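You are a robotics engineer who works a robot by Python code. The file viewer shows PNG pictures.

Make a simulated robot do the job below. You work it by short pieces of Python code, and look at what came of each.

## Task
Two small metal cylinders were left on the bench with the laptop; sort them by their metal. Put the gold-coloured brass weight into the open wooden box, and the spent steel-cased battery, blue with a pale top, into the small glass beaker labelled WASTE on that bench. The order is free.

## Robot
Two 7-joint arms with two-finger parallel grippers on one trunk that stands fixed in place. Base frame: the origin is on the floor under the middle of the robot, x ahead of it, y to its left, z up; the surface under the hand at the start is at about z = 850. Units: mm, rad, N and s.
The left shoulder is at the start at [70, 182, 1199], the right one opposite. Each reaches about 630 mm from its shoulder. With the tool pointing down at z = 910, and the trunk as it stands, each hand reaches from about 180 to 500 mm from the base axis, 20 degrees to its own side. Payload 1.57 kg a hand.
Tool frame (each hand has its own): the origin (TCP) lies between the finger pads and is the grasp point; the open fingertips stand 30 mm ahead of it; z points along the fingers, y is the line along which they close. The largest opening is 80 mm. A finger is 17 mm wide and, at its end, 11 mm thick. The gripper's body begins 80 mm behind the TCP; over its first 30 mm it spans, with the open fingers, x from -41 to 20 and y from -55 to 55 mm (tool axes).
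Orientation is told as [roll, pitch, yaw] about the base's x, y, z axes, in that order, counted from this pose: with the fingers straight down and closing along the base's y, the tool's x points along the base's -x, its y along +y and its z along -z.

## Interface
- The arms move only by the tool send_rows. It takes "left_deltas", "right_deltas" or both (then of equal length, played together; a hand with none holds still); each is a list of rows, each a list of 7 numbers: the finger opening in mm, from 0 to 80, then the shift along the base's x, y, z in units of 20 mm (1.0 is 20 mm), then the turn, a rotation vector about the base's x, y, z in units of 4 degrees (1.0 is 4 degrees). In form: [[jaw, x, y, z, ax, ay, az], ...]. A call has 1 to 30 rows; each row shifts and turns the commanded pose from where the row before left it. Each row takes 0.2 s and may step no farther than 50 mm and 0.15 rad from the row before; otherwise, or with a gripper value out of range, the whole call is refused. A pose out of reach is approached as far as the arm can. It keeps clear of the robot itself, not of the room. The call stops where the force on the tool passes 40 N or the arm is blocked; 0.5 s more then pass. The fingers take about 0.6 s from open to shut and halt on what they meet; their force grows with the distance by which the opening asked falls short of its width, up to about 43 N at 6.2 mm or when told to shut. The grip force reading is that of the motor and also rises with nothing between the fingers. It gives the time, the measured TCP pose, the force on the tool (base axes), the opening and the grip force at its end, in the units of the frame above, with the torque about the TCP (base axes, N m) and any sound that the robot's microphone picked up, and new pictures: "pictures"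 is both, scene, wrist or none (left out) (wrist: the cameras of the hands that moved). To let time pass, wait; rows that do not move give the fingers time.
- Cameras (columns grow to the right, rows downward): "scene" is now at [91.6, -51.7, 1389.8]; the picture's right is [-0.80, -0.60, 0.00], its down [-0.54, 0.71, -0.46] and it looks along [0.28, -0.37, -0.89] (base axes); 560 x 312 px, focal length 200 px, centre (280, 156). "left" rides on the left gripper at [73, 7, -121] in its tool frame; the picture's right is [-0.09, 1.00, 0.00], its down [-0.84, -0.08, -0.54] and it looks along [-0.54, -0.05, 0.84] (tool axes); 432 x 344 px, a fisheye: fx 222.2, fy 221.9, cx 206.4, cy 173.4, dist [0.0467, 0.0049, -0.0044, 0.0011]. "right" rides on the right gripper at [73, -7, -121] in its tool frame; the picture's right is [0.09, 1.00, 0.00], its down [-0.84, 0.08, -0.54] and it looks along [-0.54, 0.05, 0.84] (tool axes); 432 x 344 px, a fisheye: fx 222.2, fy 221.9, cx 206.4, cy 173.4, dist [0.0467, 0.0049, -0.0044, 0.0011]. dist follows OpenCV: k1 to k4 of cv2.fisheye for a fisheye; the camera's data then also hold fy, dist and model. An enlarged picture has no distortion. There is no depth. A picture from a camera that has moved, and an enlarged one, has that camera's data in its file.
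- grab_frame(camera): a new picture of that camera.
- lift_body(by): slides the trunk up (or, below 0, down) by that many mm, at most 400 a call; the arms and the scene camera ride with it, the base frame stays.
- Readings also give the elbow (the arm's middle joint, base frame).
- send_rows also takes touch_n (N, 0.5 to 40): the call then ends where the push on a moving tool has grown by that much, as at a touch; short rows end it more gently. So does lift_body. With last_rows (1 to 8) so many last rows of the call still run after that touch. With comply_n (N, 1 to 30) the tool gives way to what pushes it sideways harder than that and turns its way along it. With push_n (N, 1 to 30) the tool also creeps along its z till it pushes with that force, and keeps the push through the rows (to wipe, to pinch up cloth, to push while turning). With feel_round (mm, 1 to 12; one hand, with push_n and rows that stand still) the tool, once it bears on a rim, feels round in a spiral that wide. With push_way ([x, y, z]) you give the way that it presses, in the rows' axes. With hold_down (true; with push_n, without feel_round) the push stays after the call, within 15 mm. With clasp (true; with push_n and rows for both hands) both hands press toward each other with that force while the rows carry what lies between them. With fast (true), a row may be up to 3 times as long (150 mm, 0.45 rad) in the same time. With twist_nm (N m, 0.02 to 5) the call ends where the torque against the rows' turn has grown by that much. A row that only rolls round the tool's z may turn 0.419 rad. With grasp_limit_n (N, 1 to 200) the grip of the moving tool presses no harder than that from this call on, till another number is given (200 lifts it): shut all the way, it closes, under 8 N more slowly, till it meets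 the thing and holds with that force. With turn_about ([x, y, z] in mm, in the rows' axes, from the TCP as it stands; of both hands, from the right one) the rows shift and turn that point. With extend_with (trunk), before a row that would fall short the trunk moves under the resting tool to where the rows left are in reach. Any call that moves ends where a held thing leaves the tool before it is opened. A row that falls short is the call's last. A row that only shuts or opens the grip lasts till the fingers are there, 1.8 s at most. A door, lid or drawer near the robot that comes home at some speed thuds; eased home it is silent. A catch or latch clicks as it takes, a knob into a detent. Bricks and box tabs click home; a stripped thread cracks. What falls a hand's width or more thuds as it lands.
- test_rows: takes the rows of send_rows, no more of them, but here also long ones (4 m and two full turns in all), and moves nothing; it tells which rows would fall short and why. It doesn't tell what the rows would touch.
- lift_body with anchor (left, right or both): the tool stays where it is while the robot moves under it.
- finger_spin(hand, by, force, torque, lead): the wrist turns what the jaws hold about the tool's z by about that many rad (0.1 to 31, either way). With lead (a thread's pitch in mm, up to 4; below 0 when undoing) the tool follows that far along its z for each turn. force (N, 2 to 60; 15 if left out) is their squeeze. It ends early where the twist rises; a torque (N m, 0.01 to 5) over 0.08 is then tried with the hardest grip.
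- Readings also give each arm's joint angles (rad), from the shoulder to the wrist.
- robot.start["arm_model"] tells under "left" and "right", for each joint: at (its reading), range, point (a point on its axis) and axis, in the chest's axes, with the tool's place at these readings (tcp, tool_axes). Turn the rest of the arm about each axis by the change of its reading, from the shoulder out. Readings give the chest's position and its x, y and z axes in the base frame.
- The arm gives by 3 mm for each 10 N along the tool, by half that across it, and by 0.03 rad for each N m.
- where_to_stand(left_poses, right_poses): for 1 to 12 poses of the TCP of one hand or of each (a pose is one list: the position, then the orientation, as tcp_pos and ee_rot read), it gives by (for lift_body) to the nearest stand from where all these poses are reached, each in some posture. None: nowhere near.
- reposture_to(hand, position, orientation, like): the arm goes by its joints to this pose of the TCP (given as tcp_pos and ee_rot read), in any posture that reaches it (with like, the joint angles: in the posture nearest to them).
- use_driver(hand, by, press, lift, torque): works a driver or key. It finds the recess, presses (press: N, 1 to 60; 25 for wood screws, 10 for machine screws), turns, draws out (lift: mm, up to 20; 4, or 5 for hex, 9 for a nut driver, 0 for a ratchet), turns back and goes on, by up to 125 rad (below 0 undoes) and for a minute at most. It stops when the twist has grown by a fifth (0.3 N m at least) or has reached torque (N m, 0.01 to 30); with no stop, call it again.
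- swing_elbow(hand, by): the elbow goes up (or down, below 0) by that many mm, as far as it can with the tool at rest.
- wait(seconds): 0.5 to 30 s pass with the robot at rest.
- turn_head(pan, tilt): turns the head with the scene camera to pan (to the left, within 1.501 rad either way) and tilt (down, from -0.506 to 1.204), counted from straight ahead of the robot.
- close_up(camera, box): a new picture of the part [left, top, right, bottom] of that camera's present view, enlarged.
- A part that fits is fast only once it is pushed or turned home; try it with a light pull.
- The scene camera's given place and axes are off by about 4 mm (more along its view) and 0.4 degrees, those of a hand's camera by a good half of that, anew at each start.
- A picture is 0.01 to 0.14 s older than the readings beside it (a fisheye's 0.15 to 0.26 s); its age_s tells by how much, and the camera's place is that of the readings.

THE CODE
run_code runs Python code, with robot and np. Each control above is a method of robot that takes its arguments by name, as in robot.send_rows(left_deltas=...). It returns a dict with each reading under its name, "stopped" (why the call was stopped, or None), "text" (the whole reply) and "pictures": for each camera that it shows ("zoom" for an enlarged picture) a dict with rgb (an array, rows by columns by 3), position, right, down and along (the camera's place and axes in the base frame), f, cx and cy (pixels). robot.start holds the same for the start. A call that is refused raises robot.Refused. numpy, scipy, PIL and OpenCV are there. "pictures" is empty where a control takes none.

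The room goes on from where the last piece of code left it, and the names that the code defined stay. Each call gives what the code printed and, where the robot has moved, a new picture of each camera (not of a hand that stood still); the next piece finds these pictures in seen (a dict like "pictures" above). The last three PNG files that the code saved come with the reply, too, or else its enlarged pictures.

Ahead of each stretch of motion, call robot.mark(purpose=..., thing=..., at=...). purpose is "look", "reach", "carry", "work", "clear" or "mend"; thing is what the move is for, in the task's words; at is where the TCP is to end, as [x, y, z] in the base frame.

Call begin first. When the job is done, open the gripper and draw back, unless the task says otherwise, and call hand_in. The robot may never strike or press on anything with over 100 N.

Request:
begin()

```text
The code runs in /workdir/runs/start0.
time: 0.0
left_tcp_pos: [345.0, 251.3, 1195.7]
left_ee_rot: [0.001, 0.001, -0.001]
left_contact_force: [0.0, -0.1, 0.2]
left_moment: [-0.01, 0.01, 0.01]
left_width: 79.8
left_grasp_force: 0.1
left_joint angles: [2.384, 0.853, -1.836, 1.396, -1.101, 2.011, -2.566]
left_elbow: [184.5, 331.9, 1312.7]
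right_tcp_pos: [269.1, -286.6, 1233.3]
right_ee_rot: [0.002, 0.001, 0.001]
right_contact_force: [0.3, 0.2, -0.1]
right_moment: [0.0, -0.01, 0.04]
right_width: 80.1
right_grasp_force: 0.0
right_joint angles: [0.019, 2.346, 0.456, 1.564, 2.405, -1.913, 0.328]
right_elbow: [84.2, -331.8, 1356.9]
trunk travel left (down, up): [-836.0, 104.0]
chest position: [2.4, -0.8, 1199.9]
chest axes: [[1.0, 0.0002, -0.0018], [-0.0002, 1.0, 0.0002], [0.0018, -0.0002, 1.0]]
head pan, tilt: [-0.923, 1.087]
at 0 s; pictures: scene, right, left
```

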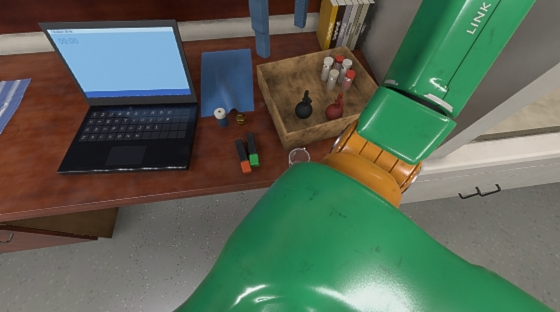

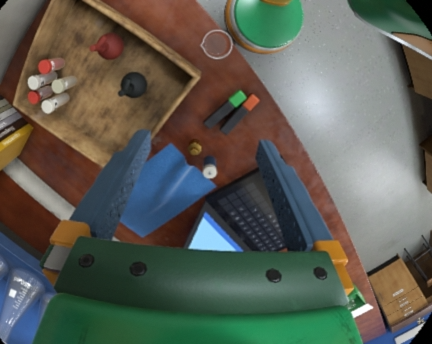

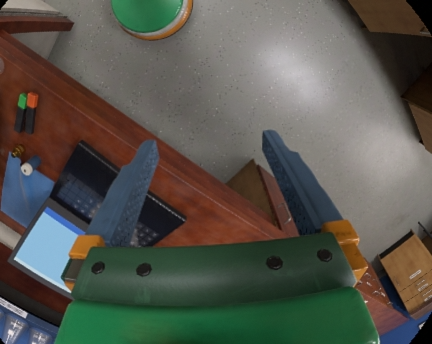

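```python
import json
from PIL import Image
print(robot.start.keys())
print(robot.start['arm_model'])
for c,p in robot.start['pictures'].items():
    print(c,{k:v for k,v in p.items() if k!='rgb'})
z1=robot.close_up(camera='scene',box=[195,85,275,145])
print(z1['text'])
z2=robot.close_up(camera='right',box=[170,125,240,195])
print(z2['text'])
z3=robot.close_up(camera='right',box=[180,10,250,80])
print(z3['text'])
```

```text
dict_keys(['stopped', 'text', 'time', 'left_tcp_pos', 'left_ee_rot', 'left_contact_force', 'left_moment', 'left_width', 'left_grasp_force', 'left_joint angles', 'left_elbow', 'right_tcp_pos', 'right_ee_rot', 'right_contact_force', 'right_moment', 'right_width', 'right_grasp_force', 'right_joint angles', 'right_elbow', 'trunk travel left (down, up)', 'chest position', 'chest axes', 'head pan, tilt', 'pictures', 'arm_model'])
{'left': {'at': [2.38482, 0.85416, -1.83626, 1.39557, -1.10148, 2.01097, -2.56563], 'range': [[-1.15192, 2.96706], [-0.40143, 2.56563], [-2.56563, 2.56563], [0.03491, 2.51327], [-2.86234, 2.86234], [-2.00713, 2.00713], [-3.00197, 3.00197]], 'point': [[67.8, 130.0, -0.1], [67.8, 182.3, -0.1], [97.3, 231.7, 31.2], [181.5, 332.8, 112.2], [237.6, 320.1, 149.0], [341.5, 252.6, 207.7], [341.6, 252.6, 152.7]], 'axis': [[0.0, -1.0, 0.0002], [-0.7284, 0.0001, 0.6852], [-0.45, -0.7541, -0.4783], [0.5673, 0.1722, -0.8053], [-0.7576, 0.4925, -0.4283], [0.5446, 0.8387, 0.0013], [-0.0027, 0.0002, 1.0]], 'slides': [False, False, False, False, False, False, False], 'tcp': [342.0, 252.5, -2.3], 'tool_axes': [[-1.0, -0.0002, -0.0027], [-0.0002, 1.0, -0.0002], [0.0027, -0.0002, -1.0]]}, 'right': {'at': [0.01885, 2.34625, 0.45588, 1.56329, 2.40576, -1.91288, 0.32847], 'range': [[-1.15192, 2.96706], [-0.40143, 2.56563], [-2.56563, 2.56563], [0.03491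, 2.51327], [-2.86234, 2.86234], [-2.00713, 2.00713], [-3.00197, 3.00197]], 'point': [[67.8, -129.6, 0.0], [67.8, -181.8, 0.0], [66.8, -228.6, 45.8], [84.6, -330.8, 160.3], [141.6, -327.3, 197.7], [263.7, -285.8, 244.1], [263.9, -285.7, 189.1]], 'axis': [[0.0, -1.0, 0.0002], [-0.9998, 0.0, -0.0206], [-0.0144, -0.7139, 0.7001], [-0.4535, 0.6287, 0.6318], [0.891, 0.3029, 0.3381], [0.3219, -0.9468, -0.0001], [0.0027, 0.001, -1.0]], 'slides': [False, False, False, False, False, False, False], 'tcp': [264.3, -285.6, 34.1], 'tool_axes': [[-1.0, 0.0007, -0.0027], [0.0007, 1.0, 0.001], [0.0027, 0.001, -1.0]]}}
scene {'position': array([  91.6,  -51.7, 1389.8]), 'right': array([-0.7971, -0.6039,  0.0014]), 'down': array([-0.5355,  0.7058, -0.4638]), 'along': array([ 0.2791, -0.3704, -0.8859]), 'f': 199.8, 'cx': 280.0, 'cy': 156.0, 'age_s': 0.028}
right {'position': array([ 196.1, -293.1, 1353.7]), 'right': array([-0.0923,  0.9957,  0.0024]), 'down': array([0.837 , 0.0762, 0.5418]), 'along': array([ 0.5394,  0.0521, -0.8405]), 'f': 222.2, 'cx': 206.4, 'cy': 173.4, 'fy': 221.9, 'dist': array([ 0.0467,  0.0049, -0.0044,  0.0011]), 'model': 'fisheye', 'age_s': 0.182}
left {'position': array([ 275.1,  258.5, 1316.9]), 'right': array([ 0.0929,  0.9957, -0.0012]), 'down': array([ 0.8371, -0.0775,  0.5415]), 'along': array([ 0.5391, -0.0514, -0.8407]), 'f': 222.2, 'cx': 206.4, 'cy': 173.4, 'fy': 221.9, 'dist': array([ 0.0467,  0.0049, -0.0044,  0.0011]), 'model': 'fisheye', 'age_s': 0.238}
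5.20 times; it has an f, cx and cy of its own
6.04 times; it has an f, cx and cy of its own
4.39 times; it has an f, cx and cy of its own
at 0 s; pictures: 002_zoom.png, 003_zoom.png, 004_zoom.png
```

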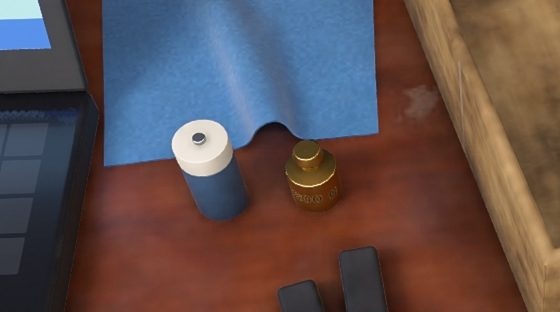

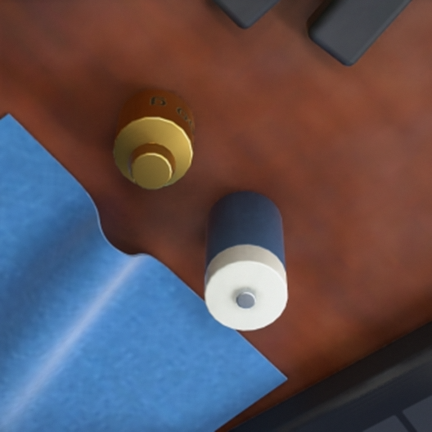

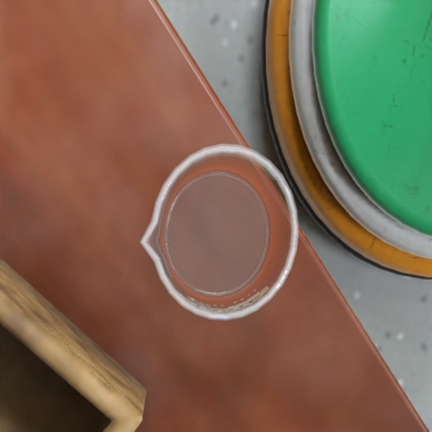

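```python
import cv2
def ray(p,u,v):
    if p.get('model')=='fisheye':
        K=np.array([[p['f'],0,p['cx']],[0,p['fy'],p['cy']],[0,0,1]])
        x,y=cv2.fisheye.undistortPoints(np.array([[[u,v]]],float),K,np.array(p['dist'],float))[0,0]
    else:
        x=(u-p['cx'])/p['f'];y=(v-p['cy'])/p.get('fy',p['f'])
    d=np.array(p['along'])+x*np.array(p['right'])+y*np.array(p['down'])
    return np.array(p['position'],float),d/np.linalg.norm(d)
def onz(p,u,v,z):
    o,d=ray(p,u,v);return o+d*(z-o[2])/d[2]
def tri(*obs):
    A=np.zeros((3,3));b=np.zeros(3);R=[]
    for p,u,v in obs:
        o,d=ray(p,u,v);M=np.eye(3)-np.outer(d,d);A+=M;b+=M@o;R.append((o,M))
    X=np.linalg.solve(A,b)
    return X.round(1),[round(float(np.linalg.norm(M@(X-o))),1) for o,M in R]
def proj(p,X):
    d=np.array(X,float)-p['position'];c=np.array([d@p['right'],d@p['down'],d@p['along']])
    if p.get('model')=='fisheye':
        K=np.array([[p['f'],0,p['cx']],[0,p['fy'],p['cy']],[0,0,1]])
        return cv2.fisheye.distortPoints(np.array([[c[:2]/c[2]]]),K,np.array(p['dist'],float))[0,0]
    return np.array([p['cx']+p['f']*c[0]/c[2],p['cy']+p['f']*c[1]/c[2]])
Z1,Z2,Z3=[z['pictures']['zoom'] for z in (z1,z2,z3)]
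for Z in (Z1,Z2,Z3): print({k:v for k,v in Z.items() if k!='rgb'})
print('batt top',tri((Z1,198.5,138),(Z2,245.5,299.5)))
print('weight top',tri((Z1,306.5,150),(Z2,152,171)))
Z4=robot.close_up(camera='scene',box=[270,135,330,180])['pictures']['zoom']
Z5=robot.close_up(camera='left',box=[0,130,60,190])['pictures']['zoom']
Z6=robot.close_up(camera='scene',box=[245,35,395,160])['pictures']['zoom']
```

```text
{'position': array([  91.6,  -51.7, 1389.8]), 'right': array([-0.7971, -0.6039,  0.0014]), 'down': array([-0.5355,  0.7058, -0.4638]), 'along': array([ 0.2791, -0.3704, -0.8859]), 'f': 1038.7, 'cx': 514.0, 'cy': 369.2, 'age_s': 0.028}
{'position': array([ 196.1, -293.1, 1353.7]), 'right': array([-0.0923,  0.9957,  0.0024]), 'down': array([0.837 , 0.0762, 0.5418]), 'along': array([ 0.5394,  0.0521, -0.8405]), 'f': 1343.0, 'cx': 224.8, 'cy': 299.4, 'age_s': 0.182}
{'position': array([ 196.1, -293.1, 1353.7]), 'right': array([-0.0923,  0.9957,  0.0024]), 'down': array([0.837 , 0.0762, 0.5418]), 'along': array([ 0.5394,  0.0521, -0.8405]), 'f': 975.5, 'cx': 169.8, 'cy': 864.9, 'age_s': 0.182}
batt top (array([ 474.6, -258. ,  920.2]), [0.8, 0.8])
weight top (array([ 430.8, -297.5,  903.8]), [0.6, 0.6])
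at 0 s; pictures: 005_zoom.png, 006_zoom.png, 007_zoom.png
```

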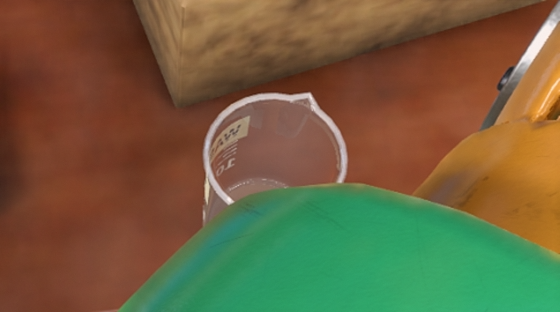

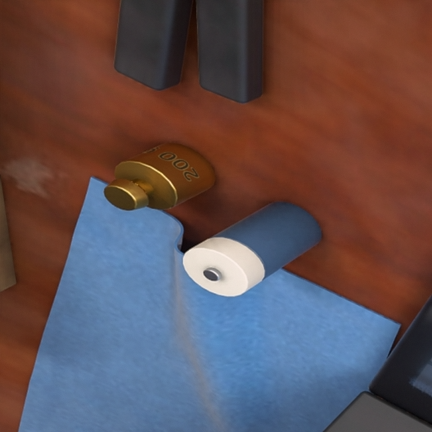

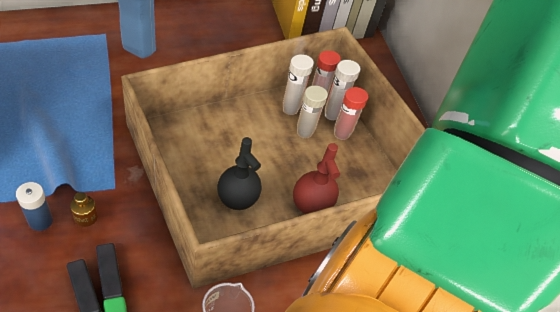

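```python
print('batt top',tri((Z1,198.5,138),(Z2,245.5,299.5),(Z5,210.5,274.5)))
print('weight top',tri((Z1,306.5,150),(Z2,152,171),(Z5,120,197)))
print('cloth corner', tri((Z1,104,166),(Z2,288,379),(Z5,401,324)), tri((Z1,378,133),(Z2,9,114),(Z5,91,177)))
print('spout',tri((Z3,142,242),(Z4,310,94)))
Z7=robot.close_up(camera='right',box=[0,0,210,180])['pictures']['zoom']
Z8=robot.close_up(camera='right',box=[110,30,220,140])['pictures']['zoom']
Z9=robot.close_up(camera='left',box=[0,40,60,100])['pictures']['zoom']
```

```text
batt top (array([ 484.6, -259.4,  906.4]), [4.3, 3.0, 2.2])
weight top (array([ 440.3, -300.3,  888.3]), [4.5, 3.0, 2.3])
cloth corner (array([ 565.2, -230.7,  846.8]), [5.2, 3.3, 2.5]) (array([ 441.1, -361. ,  847.2]), [4.1, 3.2, 2.2])
spout (array([ 198.9, -302. ,  927.7]), [0.1, 0.1])
at 0 s; pictures: 008_zoom.png, 009_zoom.png, 010_zoom.png
```

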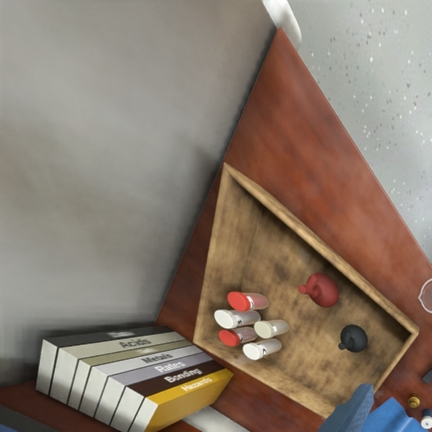

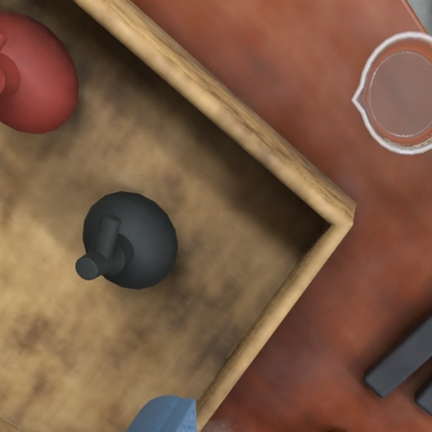

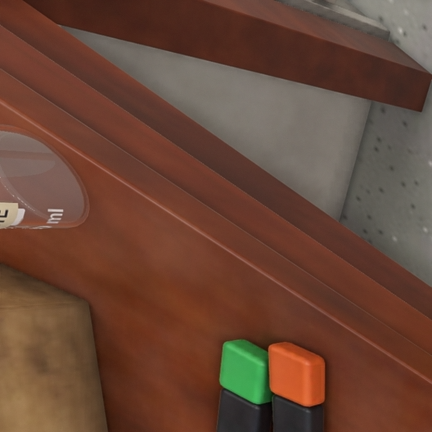

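```python
np.set_printoptions(precision=1,suppress=True)
print('batt top',tri((Z2,245.5,299.5),(Z5,210.5,274.5)))
print('weight top',tri((Z2,152,171),(Z5,120,197)))
print('cloth corner', tri((Z2,288,379),(Z5,401,324)), tri((Z2,9,114),(Z5,91,177)))
for z in (900,905,910):
    a,b=onz(Z2,205,293,z),onz(Z2,287,295,z);print('batt',z,(a+b)/2,np.linalg.norm(a-b))
for z in (875,880):
    a,b=onz(Z2,114,151,z),onz(Z2,193,151,z);print('w',z,(a+b)/2,np.linalg.norm(a-b))
a,b=onz(Z2,132,171,890),onz(Z2,172,171,890);print('knob',(a+b)/2,np.linalg.norm(a-b))
for z in (915,920,925):
    P=[onz(Z3,u,v,z) for u,v in [(226,145),(298,222),(220,319),(157,205),(142,242)]];print('beaker',z,np.array(P))
for z in (850,):
    P=[onz(Z3,u,v,z) for u,v in [(220,172),(268,230),(214,294),(165,235)]];print('beaker bottom',z,np.array(P))
S=robot.start['pictures']
print('box corner near',tri((Z8,354,212),(Z6,193,249)))
print('box corner far right', tri((Z7,194,340),(Z6,346,28)))
print('black bulb top',tri((Z8,87,267),(Z6,246,141)))
print('black bulb centre',tri((Z8,130,240),(Z6,239,187)))
for z in (915,925,935):
  print(z,[onz(Z6,u,v,z) for u,v in [(193,249),(123,76),(346,28)]],onz(Z7,225,162,z),onz(Z7,419,334,z),onz(Z7,194,340,z))
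Image.fromarray(S['right']['rgb']).resize((1296,1032),Image.LANCZOS).save('r.png')
Image.fromarray(S['scene']['rgb']).resize((1400,780),Image.LANCZOS).save('s.png')
```

```text
batt top (array([ 484.5, -257.2,  905.3]), [1.1, 1.1])
weight top (array([ 440.2, -298. ,  887. ]), [1.1, 1.1])
cloth corner (array([ 564.8, -228.1,  845.6]), [0.9, 0.9]) (array([ 441.1, -359. ,  846. ]), [1.6, 1.6])
batt 900 [ 483.9 -256.7  900. ] 32.89891720369863
batt 905 [ 480.8 -257.1  905. ] 32.536354748290876
batt 910 [ 477.6 -257.5  910. ] 32.1737922928831
w 875 [ 436.3 -298.   875. ] 31.265170436591955
w 880 [ 433.8 -297.9  880. ] 30.938607135603974
knob [ 437.4 -297.9  890. ] 15.472948203771253
beaker 915 [[ 166.5 -274.3  915. ]
 [ 187.2 -244.5  915. ]
 [ 221.5 -269.8  915. ]
 [ 186.8 -297.6  915. ]
 [ 198.9 -302.3  915. ]]
beaker 920 [[ 166.9 -274.5  920. ]
 [ 187.3 -245.   920. ]
 [ 221.2 -270.1  920. ]
 [ 186.9 -297.6  920. ]
 [ 198.9 -302.2  920. ]]
beaker 925 [[ 167.2 -274.7  925. ]
 [ 187.4 -245.6  925. ]
 [ 220.9 -270.3  925. ]
 [ 187.  -297.5  925. ]
 [ 198.8 -302.1  925. ]]
beaker bottom 850 [[ 171.5 -272.9  850. ]
 [ 189.9 -249.7  850. ]
 [ 215.8 -270.2  850. ]
 [ 195.8 -293.9  850. ]]
box corner near (array([ 253.2, -295.1,  950.8]), [4.2, 4.2])
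box corner far right (array([ 306. , -720.2,  950.5]), [0.5, 0.5])
black bulb top (array([ 286.2, -434.1,  975.1]), [0.9, 0.9])
black bulb centre (array([ 285.9, -434.4,  897.1]), [1.0, 1.0])
915 [array([ 270.7, -313.3,  915. ]), array([ 522.4, -488. ,  915. ]), array([ 323.8, -773.9,  915. ])] [  62.2 -588.4  915. ] [ 261.  -296.2  915. ] [ 315.1 -758.2  915. ]
925 [array([ 266.9, -307.8,  925. ]), array([ 513.4, -478.8,  925. ]), array([ 318.9, -758.7,  925. ])] [  65.2 -581.7  925. ] [ 259.5 -296.2  925. ] [ 312.4 -747.6  925. ]
935 [array([ 263.2, -302.3,  935. ]), array([ 504.3, -469.6,  935. ]), array([ 314. , -743.5,  935. ])] [  68.3 -575.   935. ] [ 258.1 -296.1  935. ] [ 309.7 -737.   935. ]
at 0 s; pictures: r.png, s.png
```

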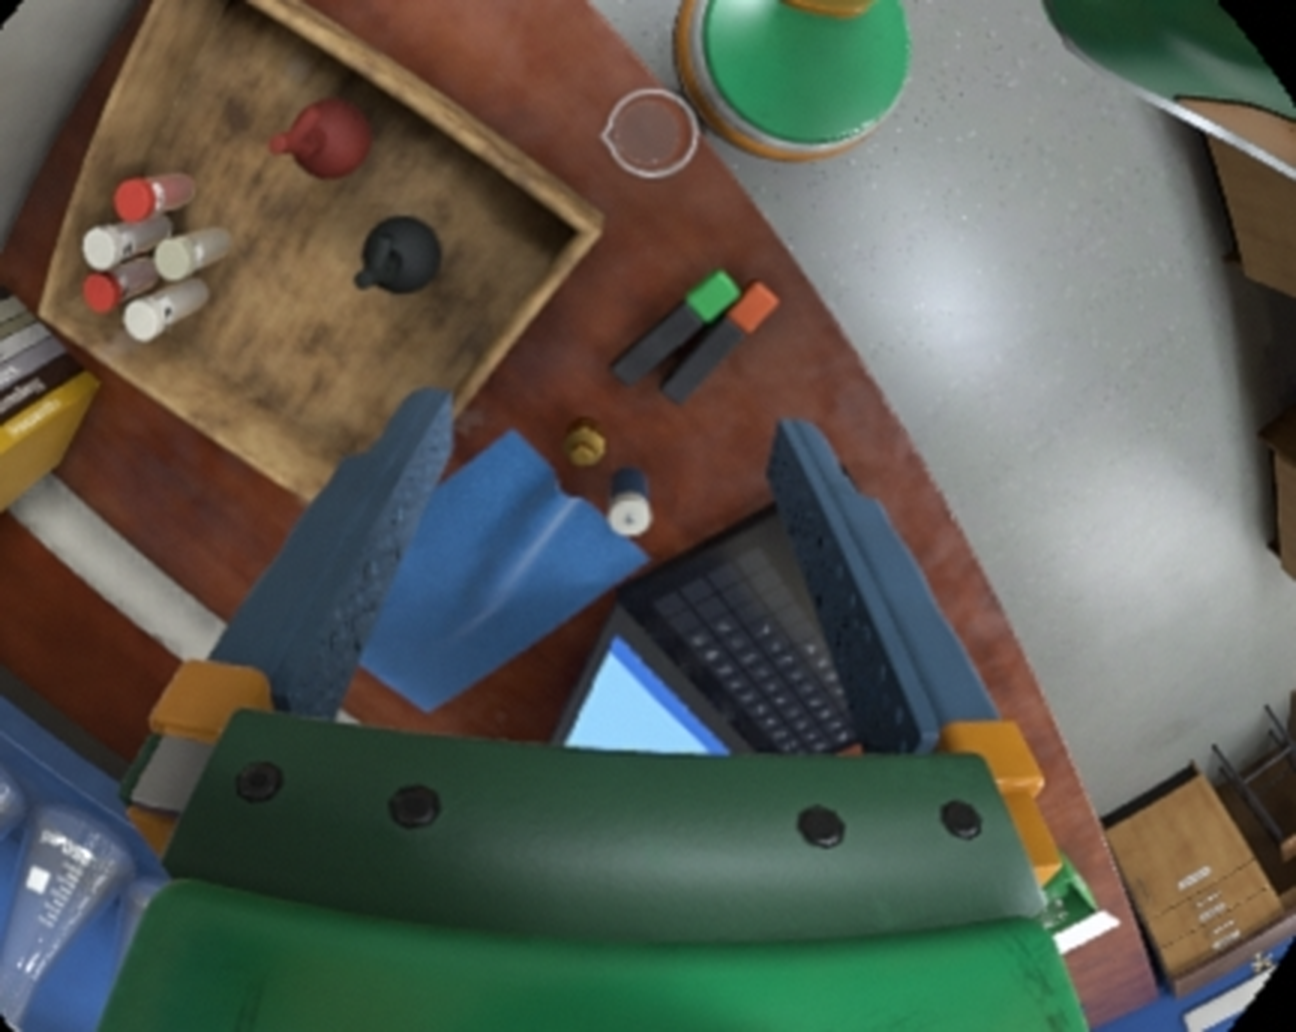

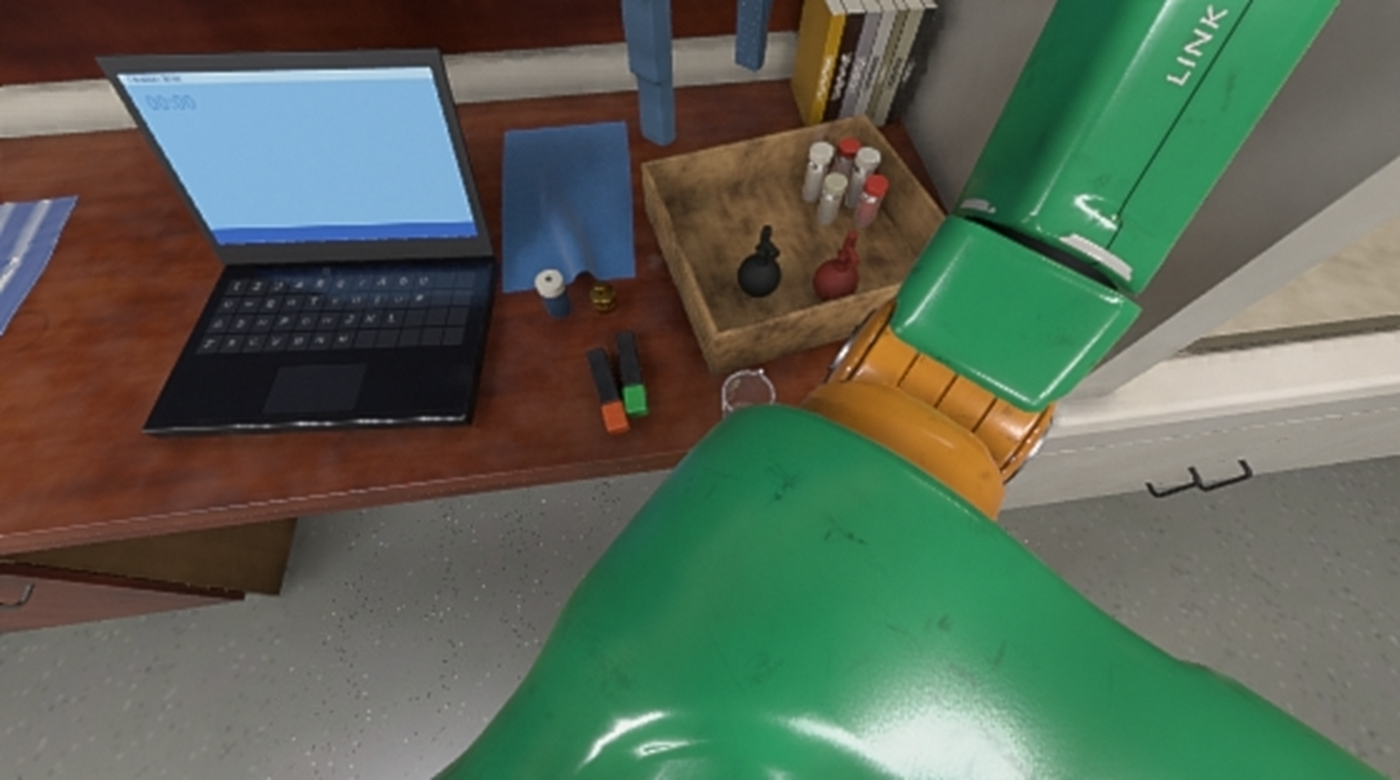

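```python
from scipy.spatial.transform import Rotation as Rot, Slerp
Za=robot.close_up(camera='scene',box=[220,0,340,68])['pictures']['zoom']
Zb=robot.close_up(camera='right',box=[90,105,310,260])['pictures']['zoom']
def Rof(e): return Rot.from_euler('xyz',e)
def longrow(p0,e0,p1,e1,jaw=80):
    rv=(Rof(e1)*Rof(e0).inv()).as_rotvec()
    return [jaw,*((np.array(p1)-p0)/20),*(np.degrees(rv)/4)]
p0=np.array(robot.start['right_tcp_pos']);e0=np.array(robot.start['right_ee_rot'])
d=np.radians
for t in (0,8,12,16):
    print('tilt',t)
    for name,p,yaw in [('batt',[483,-257,924],0),('w',[439,-298,884],0),('box',[370,-490,895],-20),('box2',[365,-455,895],-20),('beak',[194,-271,955],0),('beak30',[194,-271,955],30)]:
        r=robot.where_to_stand(right_poses=[[*p,0,-d(t),d(yaw)]])
        print(name,r['text'][:200].replace('\n',' '))
```

```text
tilt 0
batt by: None
w by: -100.0
box by: None
box2 by: None
beak by: 100.0
beak30 by: 100.0
tilt 8
batt by: -100.0
w by: -100.0
box by: None
box2 by: -100.0
beak by: 100.0
beak30 by: 100.0
tilt 12
batt by: -100.0
w by: -100.0
box by: -100.0
box2 by: -100.0
beak by: 100.0
beak30 by: 100.0
tilt 16
batt by: -100.0
w by: -100.0
box by: -100.0
box2 by: -100.0
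beak by: 100.0
beak30 by: 100.0
at 0 s; pictures: scene, 011_zoom.png, 012_zoom.png
```

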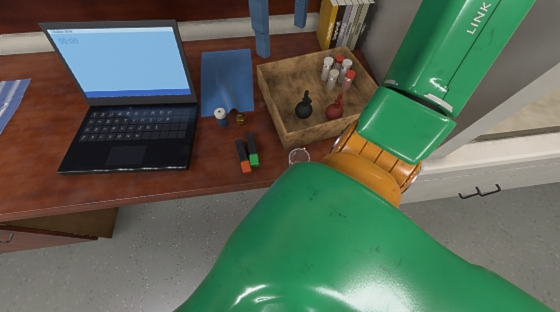

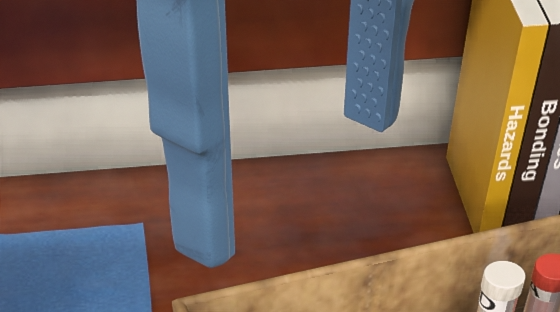

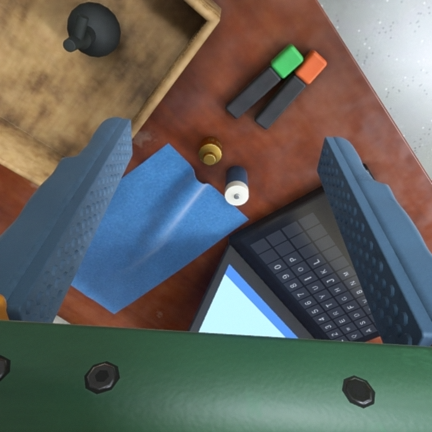

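```python
def testpath(wps,p=p0,e=e0,show=True):
    rows=[]
    for q,f in wps:
        f=d(np.array(f,float));rows.append(longrow(p,e,q,f));p,e=np.array(q,float),f
    r=robot.test_rows(right_deltas=rows)
    if show: print(r['text'])
    return r
for t in (10,15,20,25):
    print('== tilt',t)
    testpath([([439,-298,990],[0,-t,0]),([439,-298,884],[0,-t,0]),([439,-298,1020],[0,-t,0]),([370,-475,1020],[0,-t,-20]),([370,-475,895],[0,-t,-20])])
    testpath([([483,-257,1020],[0,-t,0]),([483,-257,924],[0,-t,0]),([483,-257,1020],[0,-t,0]),([194,-271,1020],[0,-t,45]),([194,-271,955],[0,-t,45])])
```

```text
== tilt 10
right hand would fall short: row 2, 5 (row 2: joint 1, 2 at its end (1 is at the shoulder); short by 28.0 mm and 0.0 rad; another posture of the arm reaches the last pose; with extend_with the robot looks for a place from which the rows are in reach)
right hand would fall short: row 2, 3, 4, 5 (row 2: joint 1, 2 at its end (1 is at the shoulder); short by 72.0 mm and 0.0 rad; the last pose is in reach with the trunk moved by 50.0 mm; with extend_with the robot looks for a place from which the rows are in reach)
== tilt 15
right hand would fall short: row 2 (row 2: joint 1, 2 at its end (1 is at the shoulder); short by 15.0 mm and 0.0 rad; another posture of the arm reaches the last pose; with extend_with the robot looks for a place from which the rows are in reach)
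right hand would fall short: row 2, 4, 5 (row 2: joint 1, 2 at its end (1 is at the shoulder); short by 34.0 mm and 0.0 rad; the last pose is in reach with the trunk moved by 50.0 mm; with extend_with the robot looks for a place from which the rows are in reach)
== tilt 20
right hand would fall short: row 2 (row 2: joint 1, 2 at its end (1 is at the shoulder); short by 8.0 mm and 0.0 rad; another posture of the arm reaches the last pose; with extend_with the robot looks for a place from which the rows are in reach)
right hand would fall short: row 2, 4, 5 (row 2: joint 1, 2 at its end (1 is at the shoulder); short by 13.0 mm and 0.0 rad; the last pose is in reach with the trunk moved by 50.0 mm; with extend_with the robot looks for a place from which the rows are in reach)
== tilt 25
right hand would fall short: row 2 (row 2: joint 1 at its end (1 is at the shoulder); short by 6.0 mm and 0.0 rad; another posture of the arm reaches the last pose; with extend_with the robot looks for a place from which the rows are in reach)
right hand would fall short: row 4, 5 (row 4: joint 4 at its end (1 is at the shoulder); short by 37.0 mm and 0.105 rad; the last pose is in reach with the trunk moved by 50.0 mm; with extend_with the robot looks for a place from which the rows are in reach)
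at 0 s; pictures: scene
```

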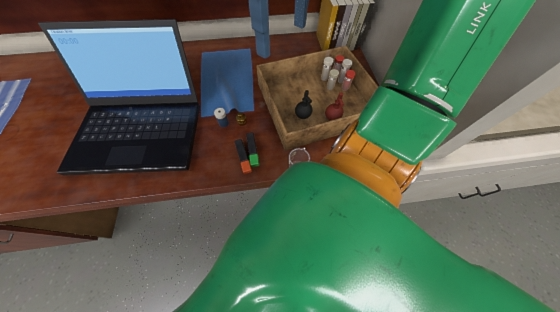

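```python
def off(wps,h): return [([q[0],q[1],q[2]-h],f) for q,f in wps]
for t in (8,12,15):
  for h in (-60,-100,-130):
    print('== tilt',t,'trunk',h)
    A=[([439,-298,990],[0,-t,0]),([439,-298,884],[0,-t,0]),([439,-298,1020],[0,-t,0]),([370,-475,1020],[0,-t,-20]),([370,-475,892],[0,-t,-20]),([370,-475,1020],[0,-t,-20]),([483,-257,1020],[0,-t,0]),([483,-257,924],[0,-t,0])]
    testpath(off(A,h))
```

```text
== tilt 8 trunk -60
right hand would fall short: row 8 (row 8: joint 1, 2 at its end (1 is at the shoulder); short by 48.0 mm and 0.0 rad; another posture of the arm reaches the last pose; with extend_with the robot looks for a place from which the rows are in reach)
== tilt 8 trunk -100
right hand would fall short: row 7 (row 7: joint 1, 2 at its end (1 is at the shoulder); short by 14.0 mm and 0.017 rad; another posture of the arm reaches the last pose; with extend_with the robot looks for a place from which the rows are in reach)
== tilt 8 trunk -130
right hand would fall short: row 7, 8 (row 7: joint 1, 2 at its end (1 is at the shoulder); short by 37.0 mm and 0.052 rad; another posture of the arm reaches the last pose; with extend_with the robot looks for a place from which the rows are in reach)
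== tilt 12 trunk -60
every row is in reach
== tilt 12 trunk -100
every row is in reach
== tilt 12 trunk -130
right hand would fall short: row 7 (row 7: joint 2 at its end (1 is at the shoulder); short by 10.0 mm and 0.017 rad; another posture of the arm reaches the last pose; with extend_with the robot looks for a place from which the rows are in reach)
== tilt 15 trunk -60
every row is in reach
== tilt 15 trunk -100
every row is in reach
== tilt 15 trunk -130
every row is in reach
at 0 s; pictures: scene
```

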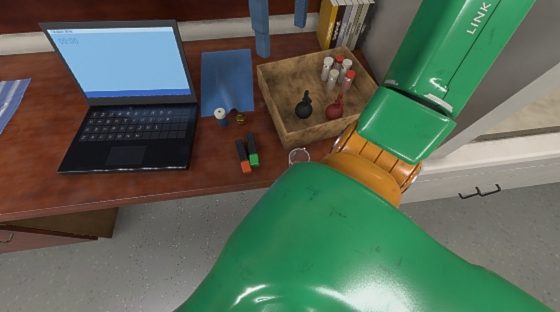

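```python
for t in (15,):
  for h in (0,30,60,90):
    for yaw in (0,20,45,70):
        A=off([([439,-298,990],[0,-t,0]),([483,-257,924],[0,-t,0])],-70)
        B=off([([300,-262,1050],[0,-t,yaw/2]),([194,-271,1030],[0,-t,yaw]),([194,-271,950],[0,-t,yaw])],h)
        print(t,h,yaw,testpath(A+B,show=False)['text'][:130])
print('bench corner',onz(Z7,281,27,850), onz(Z7,222,160,850))
Sc=S['scene']
print('laptop', [onz(Sc,u/2.5,v/2.5,860) for u,v in [(470,420),(495,260),(145,430)]])
print('laptop top right',tri((Sc,440/2.5,49/2.5),(S['left'],8,262)))
print('markers',[onz(S['right'],u/3,v/3,860) for u,v in [(612,370),(630,385),(660,390),(680,402),(730,275),(770,290)]])
print('fold', tri((Z1,270,123),(Z2,138,255),(Z5,182,250)))
```

```text
15 0 0 right hand would fall short: row 4, 5 (row 4: joint 4 at its end (1 is at the shoulder); short by 79.0 mm and 0.0 rad; the last po
15 0 20 right hand would fall short: row 4, 5 (row 4: joint 4 at its end (1 is at the shoulder); short by 68.0 mm and 0.105 rad; the last 
15 0 45 right hand would fall short: row 4, 5 (row 4: joint 4 at its end (1 is at the shoulder); short by 43.0 mm and 0.157 rad; the last 
15 0 70 every row is in reach
15 30 0 right hand would fall short: row 4, 5 (row 4: joint 4 at its end (1 is at the shoulder); short by 86.0 mm and 0.0 rad; the last po
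15 30 20 right hand would fall short: row 4, 5 (row 4: joint 4 at its end (1 is at the shoulder); short by 76.0 mm and 0.122 rad; the last 
15 30 45 right hand would fall short: row 4, 5 (row 4: joint 4 at its end (1 is at the shoulder); short by 50.0 mm and 0.175 rad; the last 
15 30 70 every row is in reach
15 60 0 right hand would fall short: row 4, 5 (row 4: joint 4 at its end (1 is at the shoulder); short by 86.0 mm and 0.0 rad; the last po
15 60 20 right hand would fall short: row 4, 5 (row 4: joint 4 at its end (1 is at the shoulder); short by 77.0 mm and 0.122 rad; the last 
15 60 45 right hand would fall short: row 4, 5 (row 4: joint 4 at its end (1 is at the shoulder); short by 49.0 mm and 0.175 rad; another p
15 60 70 every row is in reach
15 90 0 right hand would fall short: row 4, 5 (row 4: joint 4 at its end (1 is at the shoulder); short by 81.0 mm and 0.0 rad; another pos
15 90 20 right hand would fall short: row 4, 5 (row 4: joint 4 at its end (1 is at the shoulder); short by 69.0 mm and 0.105 rad; another p
15 90 45 right hand would fall short: row 4 (row 4: joint 4 at its end (1 is at the shoulder); short by 38.0 mm and 0.122 rad; another post
15 90 70 every row is in reach
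bench corner [ -84.2 -507.3  850. ] [  40.6 -636.1  850. ]
laptop [array([447.3, -80.6, 860. ]), array([ 607.5, -263.6,  860. ]), array([734.4, 152.9, 860. ])]
laptop top right (array([ 682. , -351.5, 1071.6]), [0.5, 0.5])
markers [array([ 374.6, -281. ,  860. ]), array([ 385.9, -265.7,  860. ]), array([ 387.8, -241.7,  860. ]), array([ 396.5, -224.5,  860. ]), array([ 290.1, -200.8,  860. ]), array([ 297.5, -168.7,  860. ])]
fold (array([ 482.9, -305.5,  876.8]), [7.1, 4.2, 3.7])
at 0 s; pictures: scene
```

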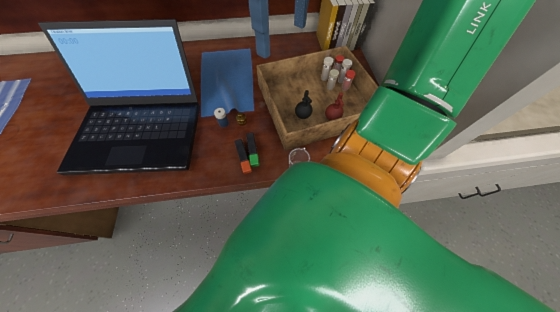

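```python
t=15
for h in (-40,-60):
  for yaw in (70,80,90):
    A=[([415,-298,960],[0,-t,0]),([434,-298,884],[0,-t,0]),([434,-298,1020],[0,-t,0]),([370,-480,1020],[0,-t,0]),([370,-480,892],[0,-t,0]),([370,-480,1020],[0,-t,0]),([465,-257,1000],[0,-t,0]),([478,-257,924],[0,-t,0]),([470,-257,1000],[0,-t,0]),([300,-230,1020],[0,-t,yaw*.7]),([194,-277,1020],[0,-t,yaw]),([194,-277,950],[0,-t,yaw])]
    print(h,yaw,testpath(off(A,h),show=False)['text'][:150])
Zc=robot.close_up(camera='right',box=[0,200,100,344])['pictures']['zoom']
Zd=robot.close_up(camera='left',box=[0,250,94,344])['pictures']['zoom']
```

```text
-40 70 every row is in reach
-40 80 every row is in reach
-40 90 every row is in reach
-60 70 every row is in reach
-60 80 every row is in reach
-60 90 every row is in reach
at 0 s; pictures: scene, 080_zoom.png, 081_zoom.png
```

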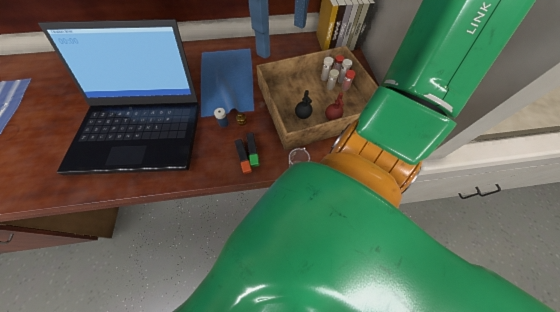

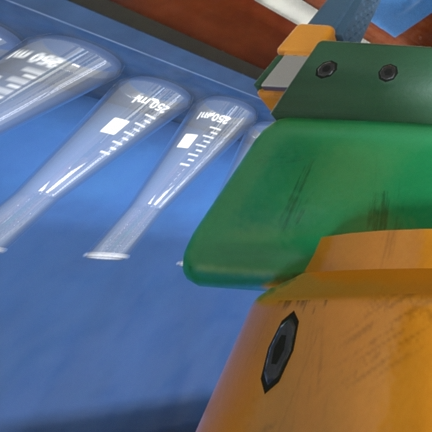

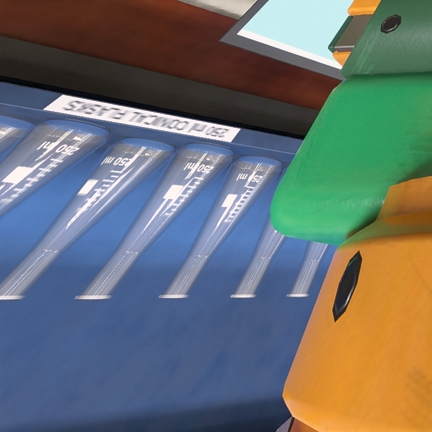

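```python
n=np.array([0.71,-0.70,0])
L=[]
for p,u,v in [(Zc,130,35),(Zd,150,105),(Zc,105,256),(Zd,172,296)]:
    o,dd=ray(p,u,v);L.append((o@n,o[2],dd[2]/(dd@n)));print(L[-1])
for a,b in ((0,1),(2,3)):
    s=(L[b][1]-L[a][1]+L[a][2]*L[a][0]-L[b][2]*L[b][0])/(L[a][2]-L[b][2]);print(s,L[a][1]+L[a][2]*(s-L[a][0]))
```

```text
(np.float64(344.401), np.float64(1353.7), np.float64(-0.4083944683735753))
(np.float64(14.37100000000001), np.float64(1316.9), np.float64(-0.20745334181499983))
(np.float64(344.401), np.float64(1353.7), np.float64(-0.054508606101305555))
(np.float64(14.37100000000001), np.float64(1316.9), np.float64(0.009802969536529918))
868.2650202831686 1139.7568319364116
866.3090022681383 1325.251522283247
at 0 s; pictures: none, as the robot has not moved
```

```python
from scipy.interpolate import CubicSpline
cur=dict(p=p0.copy(),e=e0.copy(),w=80.)
def upd(r,show=True):
    cur['p']=np.array(r['right_tcp_pos']);cur['e']=np.array(r['right_ee_rot']);cur['w']=r['right_width']
    if show: print({k:r[k] for k in r if k.startswith('right') or k in('stopped','time','chest position') or 'sound' in k})
    return r
def mkrows(ctrl,e1,jaw0,jaw1,n=None,vmax=35,rot_span=(0,1),jaw_span=(0,1),pstart=None,estart=None):
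    """Bezier through control points from the present pose, eased in and out"""
    ps=cur['p'] if pstart is None else np.array(pstart,float); es=cur['e'] if estart is None else estart
    P=np.array([ps,*ctrl],float);u=np.linspace(0,1,400);m=len(P)-1
    from math import comb
    C=sum(comb(m,i)*((1-u)**(m-i)*u**i)[:,None]*P[i] for i in range(m+1))
    s=np.r_[0,np.cumsum(np.linalg.norm(np.diff(C,axis=0),axis=1))];Lg=s[-1]
    R0,R1=Rof(es),Rof(d(np.array(e1,float)));rv=(R1*R0.inv()).as_rotvec()
    if n is None: n=int(max(2,np.ceil(1.5*Lg/vmax),np.ceil(1.5*np.linalg.norm(rv)/0.13/(rot_span[1]-rot_span[0]))))
    x=np.linspace(0,1,n+1);f=3*x**2-2*x**3
    Q=np.stack([np.interp(f*Lg,s,C[:,k]) for k in range(3)],1)
    g=np.clip((f-rot_span[0])/(rot_span[1]-rot_span[0]),0,1);j=np.clip((f-jaw_span[0])/(jaw_span[1]-jaw_span[0]),0,1)
    rows=[[float(jaw0+(jaw1-jaw0)*j[i+1]),*map(float,(Q[i+1]-Q[i])/20),*map(float,np.degrees(rv*(g[i+1]-g[i]))/4)] for i in range(n)]
    return rows,Q
robot.mark(purpose='reach',thing='brass weight',at=[434,-298,885])
r=upd(robot.lift_body(by=-50))
rows,Q=mkrows([[400,-296,1080],[420,-298,950]],[0,-15,0],80,52)
r=upd(robot.send_rows(right_deltas=rows))
```

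```text
{'stopped': None, 'time': 1.2, 'right_tcp_pos': [268.8, -286.0, 1183.7], 'right_ee_rot': [0.002, 0.001, 0.001], 'right_contact_force': [0.5, 0.4, -1.0], 'right_moment': [0.02, -0.01, 0.0], 'right_width': 80.1, 'right_grasp_force': 0.0, 'right_joint angles': [0.017, 2.344, 0.461, 1.562, 2.405, -1.916, 0.33], 'right_elbow': [87.5, -330.1, 1307.2], 'chest position': [2.7, 0.7, 1150.1]}
{'stopped': None, 'time': 4.9, 'right_tcp_pos': [418.4, -298.6, 949.1], 'right_ee_rot': [-0.002, -0.259, 0.0], 'right_contact_force': [-0.1, -0.7, -0.6], 'right_moment': [-0.04, 0.01, -0.02], 'right_width': 50.8, 'right_grasp_force': 0.1, 'right_joint angles': [-0.761, 2.26, 0.377, 1.677, 1.93, -0.826, 0.447], 'right_elbow': [183.8, -343.8, 1240.2], "right joints allow a turn about the tool's z of": [2.793, -3.491], 'chest position': [1.5, -0.0, 1149.7]}
at 5 s; pictures: scene, right, left
```

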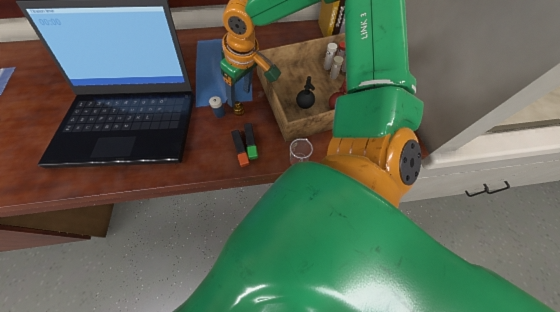

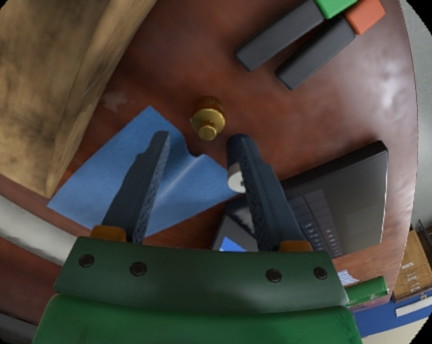

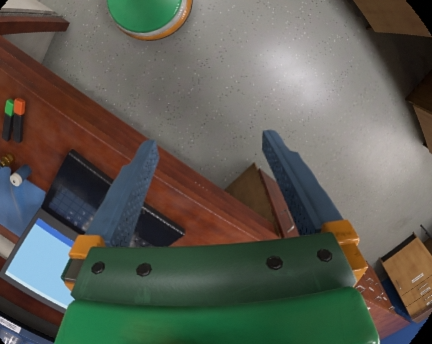

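```python
S1=dict(seen)
Y1=robot.close_up(camera='right',box=[150,85,265,200])['pictures']['zoom']
Y2=robot.close_up(camera='scene',box=[190,40,320,125])['pictures']['zoom']
Y3=robot.close_up(camera='scene',box=[272,128,332,173])['pictures']['zoom']
def save(p,name,k=2): Image.fromarray(p['rgb']).resize((p['rgb'].shape[1]*k,p['rgb'].shape[0]*k),Image.LANCZOS).save(name)
save(Y1,'a.png');save(Y2,'b.png');save(Y3,'c.png')
print({k:v for k,v in Y1.items() if k!='rgb'})
```

```text
{'position': array([ 318.3, -306.6, 1046.9]), 'right': array([-0.1,  1. , -0. ]), 'down': array([0.7, 0.1, 0.7]), 'along': array([ 0.7,  0. , -0.7]), 'f': 779.8, 'cx': 211.5, 'cy': 334.2, 'age_s': 0.169}
at 5 s; pictures: a.png, b.png, c.png
```

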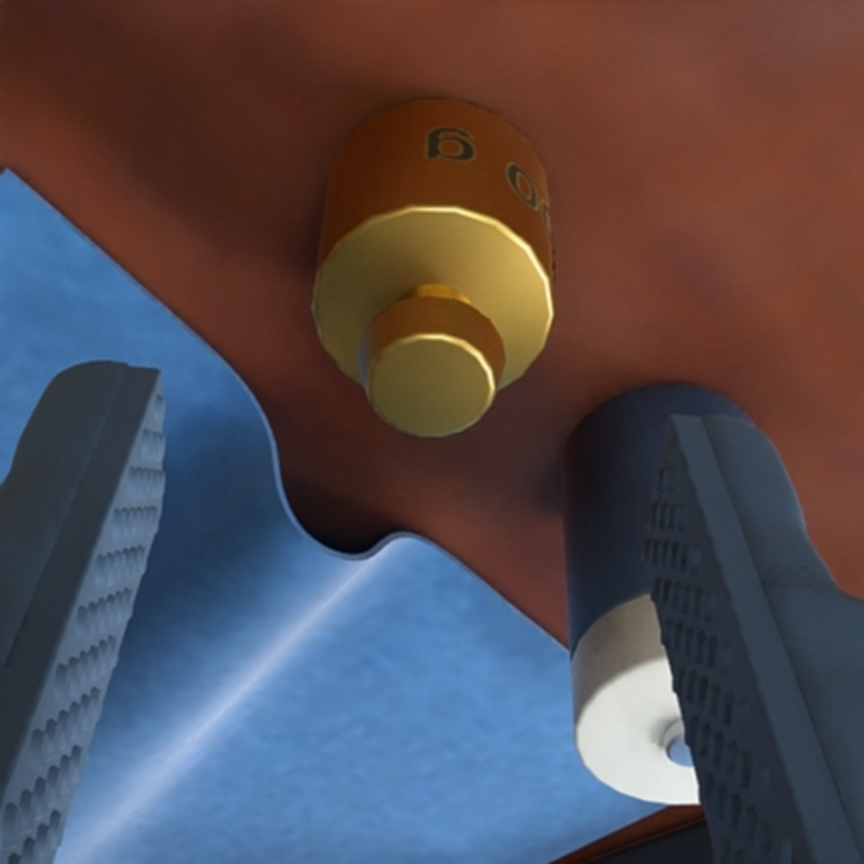

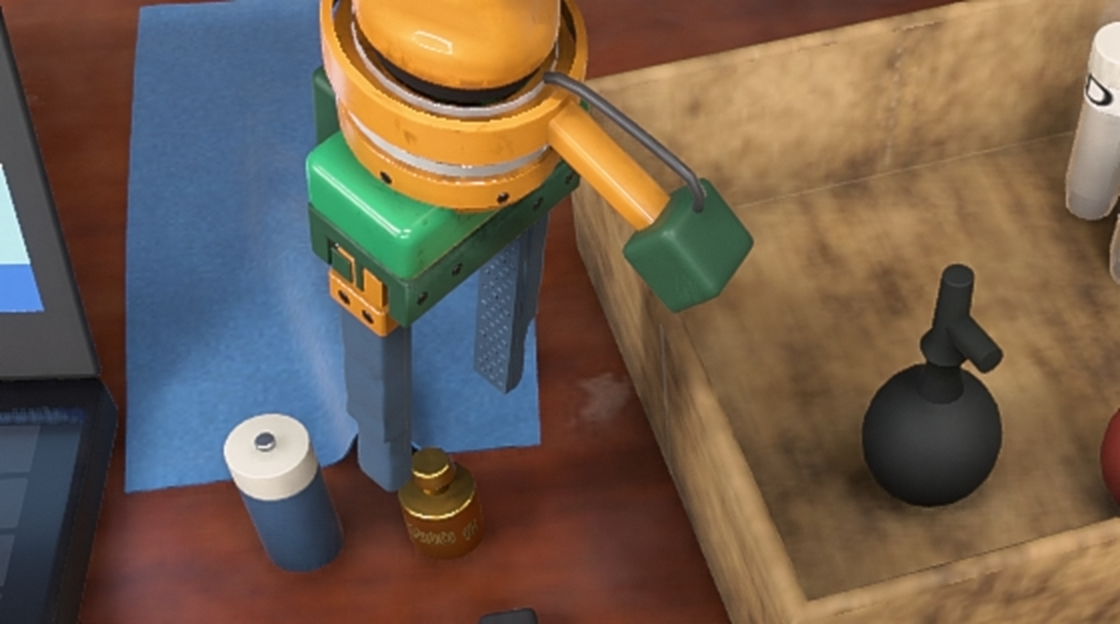

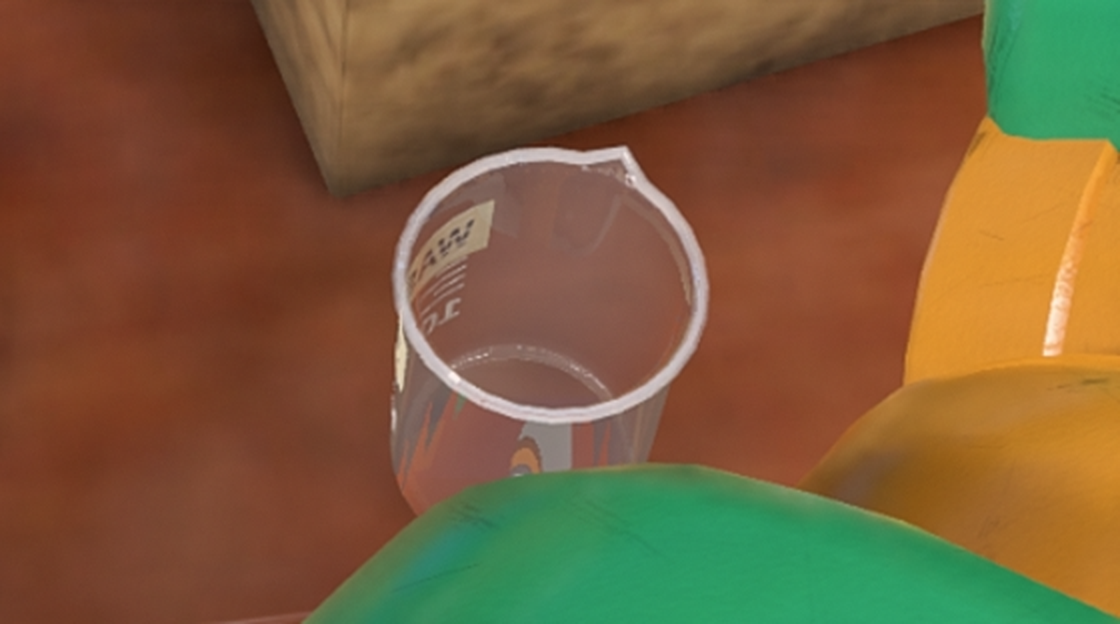

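```python
print('knob top',tri((Y1,431/2,385/2),(Z2,152,171)),tri((Y1,431/2,385/2),(Z2,152,171),(Z5,120,197)))
print('cloth corner',tri((Y1,7/2,168/2),(Z2,9,114)),tri((Y1,7/2,168/2),(Z2,9,114),(Z5,91,177)))
print('nub',tri((Y1,688/2,750/2),(Z2,245.5,299.5)),tri((Y1,688/2,750/2),(Z2,245.5,299.5),(Z5,210.5,274.5)))
def circ(p,pts,z,k=2):
    P=np.array([onz(p,u/k,v/k,z)[:2] for u,v in pts]);A=np.c_[2*P,np.ones(len(P))];s=np.linalg.lstsq(A,(P**2).sum(1),rcond=None)[0]
    return s[:2],round(2*np.sqrt(s[2]+s[0]**2+s[1]**2),1)
for z in (873,876,879): print(z,circ(Y1,[(314,300),(343,238),(408,208),(455,207),(525,245),(553,315),(545,348),(325,350)],z))
for z in (886,889,892): print(z,circ(Y1,[(367,385),(430,334),(495,385),(432,436)],z))
for z in (846,848,850): print(z,onz(Y1,440/2,97/2,z))
R0=np.diag([-1.,1,-1])
def tool2base(v,p=None,e=None):
    p=cur['p'] if p is None else p;e=cur['e'] if e is None else e
    return p+Rof(e).as_matrix()@R0@np.array(v,float)
for v in ([8.5,25.4,30],[8.5,-25.4,30],[-8.5,25.4,30],[-8.5,-25.4,30]): print(v,proj(Y1,tool2base(v))*2,proj(Y2,tool2base(v))*2)
```

```text
knob top (array([ 436.5, -298.3,  892.1]), [0.5, 0.5]) (array([ 440.3, -298.3,  886.9]), [0.3, 1.2, 1.0])
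cloth corner (array([ 435.2, -357.8,  854.2]), [0.2, 0.2]) (array([ 441.1, -359.7,  845.4]), [0.8, 1.5, 1.9])
nub (array([ 480.5, -258.2,  910.1]), [0.8, 0.8]) (array([ 484.7, -257.3,  905.8]), [1.0, 1.6, 0.7])
873 (array([ 439.4, -298.6]), np.float64(31.8))
876 (array([ 437.3, -298.8]), np.float64(31.3))
879 (array([ 435.2, -298.9]), np.float64(30.7))
886 (array([ 441.5, -298.5]), np.float64(16.3))
889 (array([ 439.2, -298.6]), np.float64(16.0))
892 (array([ 436.9, -298.8]), np.float64(15.7))
846 [ 423.2 -299.7  846. ]
848 [ 422.2 -299.8  848. ]
850 [ 421.1 -299.8  850. ]
[8.5, 25.4, 30] [687.5 414.5] [404.3 489.7]
[8.5, -25.4, 30] [196.6 373.1] [495.1 408.6]
[-8.5, 25.4, 30] [659.2 557.7] [369.7 461.2]
[-8.5, -25.4, 30] [194.7 520.7] [461.5 381.1]
at 5 s; pictures: none, as the robot has not moved
```

```python
robot.mark(purpose='reach',thing='brass weight',at=[433,-296,886])
rows,Q=mkrows([[430,-296,920],[433,-296,886]],[0,-15,0],52,52,n=6)
r=upd(robot.send_rows(right_deltas=rows))
if r['stopped'] is None and np.linalg.norm(r['right_contact_force'])<4:
    r=upd(robot.send_rows(right_deltas=[[0,0,0,0,0,0,0]],grasp_limit_n=25))
```

```text
{'stopped': None, 'time': 6.5, 'right_tcp_pos': [433.5, -295.0, 885.4], 'right_ee_rot': [-0.002, -0.259, -0.002], 'right_contact_force': [0.5, 0.1, -0.2], 'right_moment': [0.0, 0.03, -0.03], 'right_width': 50.8, 'right_grasp_force': 0.0, 'right_joint angles': [-1.049, 2.339, 0.419, 1.552, 1.902, -0.637, 0.473], 'right_elbow': [216.6, -332.8, 1211.5], "right joints allow a turn about the tool's z of": [2.793, -3.491], 'chest position': [1.7, 0.1, 1149.7]}
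{'stopped': None, 'time': 8.4, 'right_tcp_pos': [431.7, -295.2, 886.0], 'right_ee_rot': [0.0, -0.259, -0.002], 'right_contact_force': [0.1, 0.1, -0.7], 'right_mean force': [0.02, 0.13, -0.06], 'right_moment': [-0.02, 0.02, -0.01], 'right_width': 0.2, 'right_grasp_force': 15.7, 'right_joint angles': [-1.047, 2.335, 0.421, 1.552, 1.902, -0.637, 0.471], 'right_elbow': [216.6, -332.8, 1211.5], "right joints allow a turn about the tool's z of": [2.793, -3.491], 'chest position': [1.7, 0.1, 1149.7]}
at 8 s; pictures: scene, right
```

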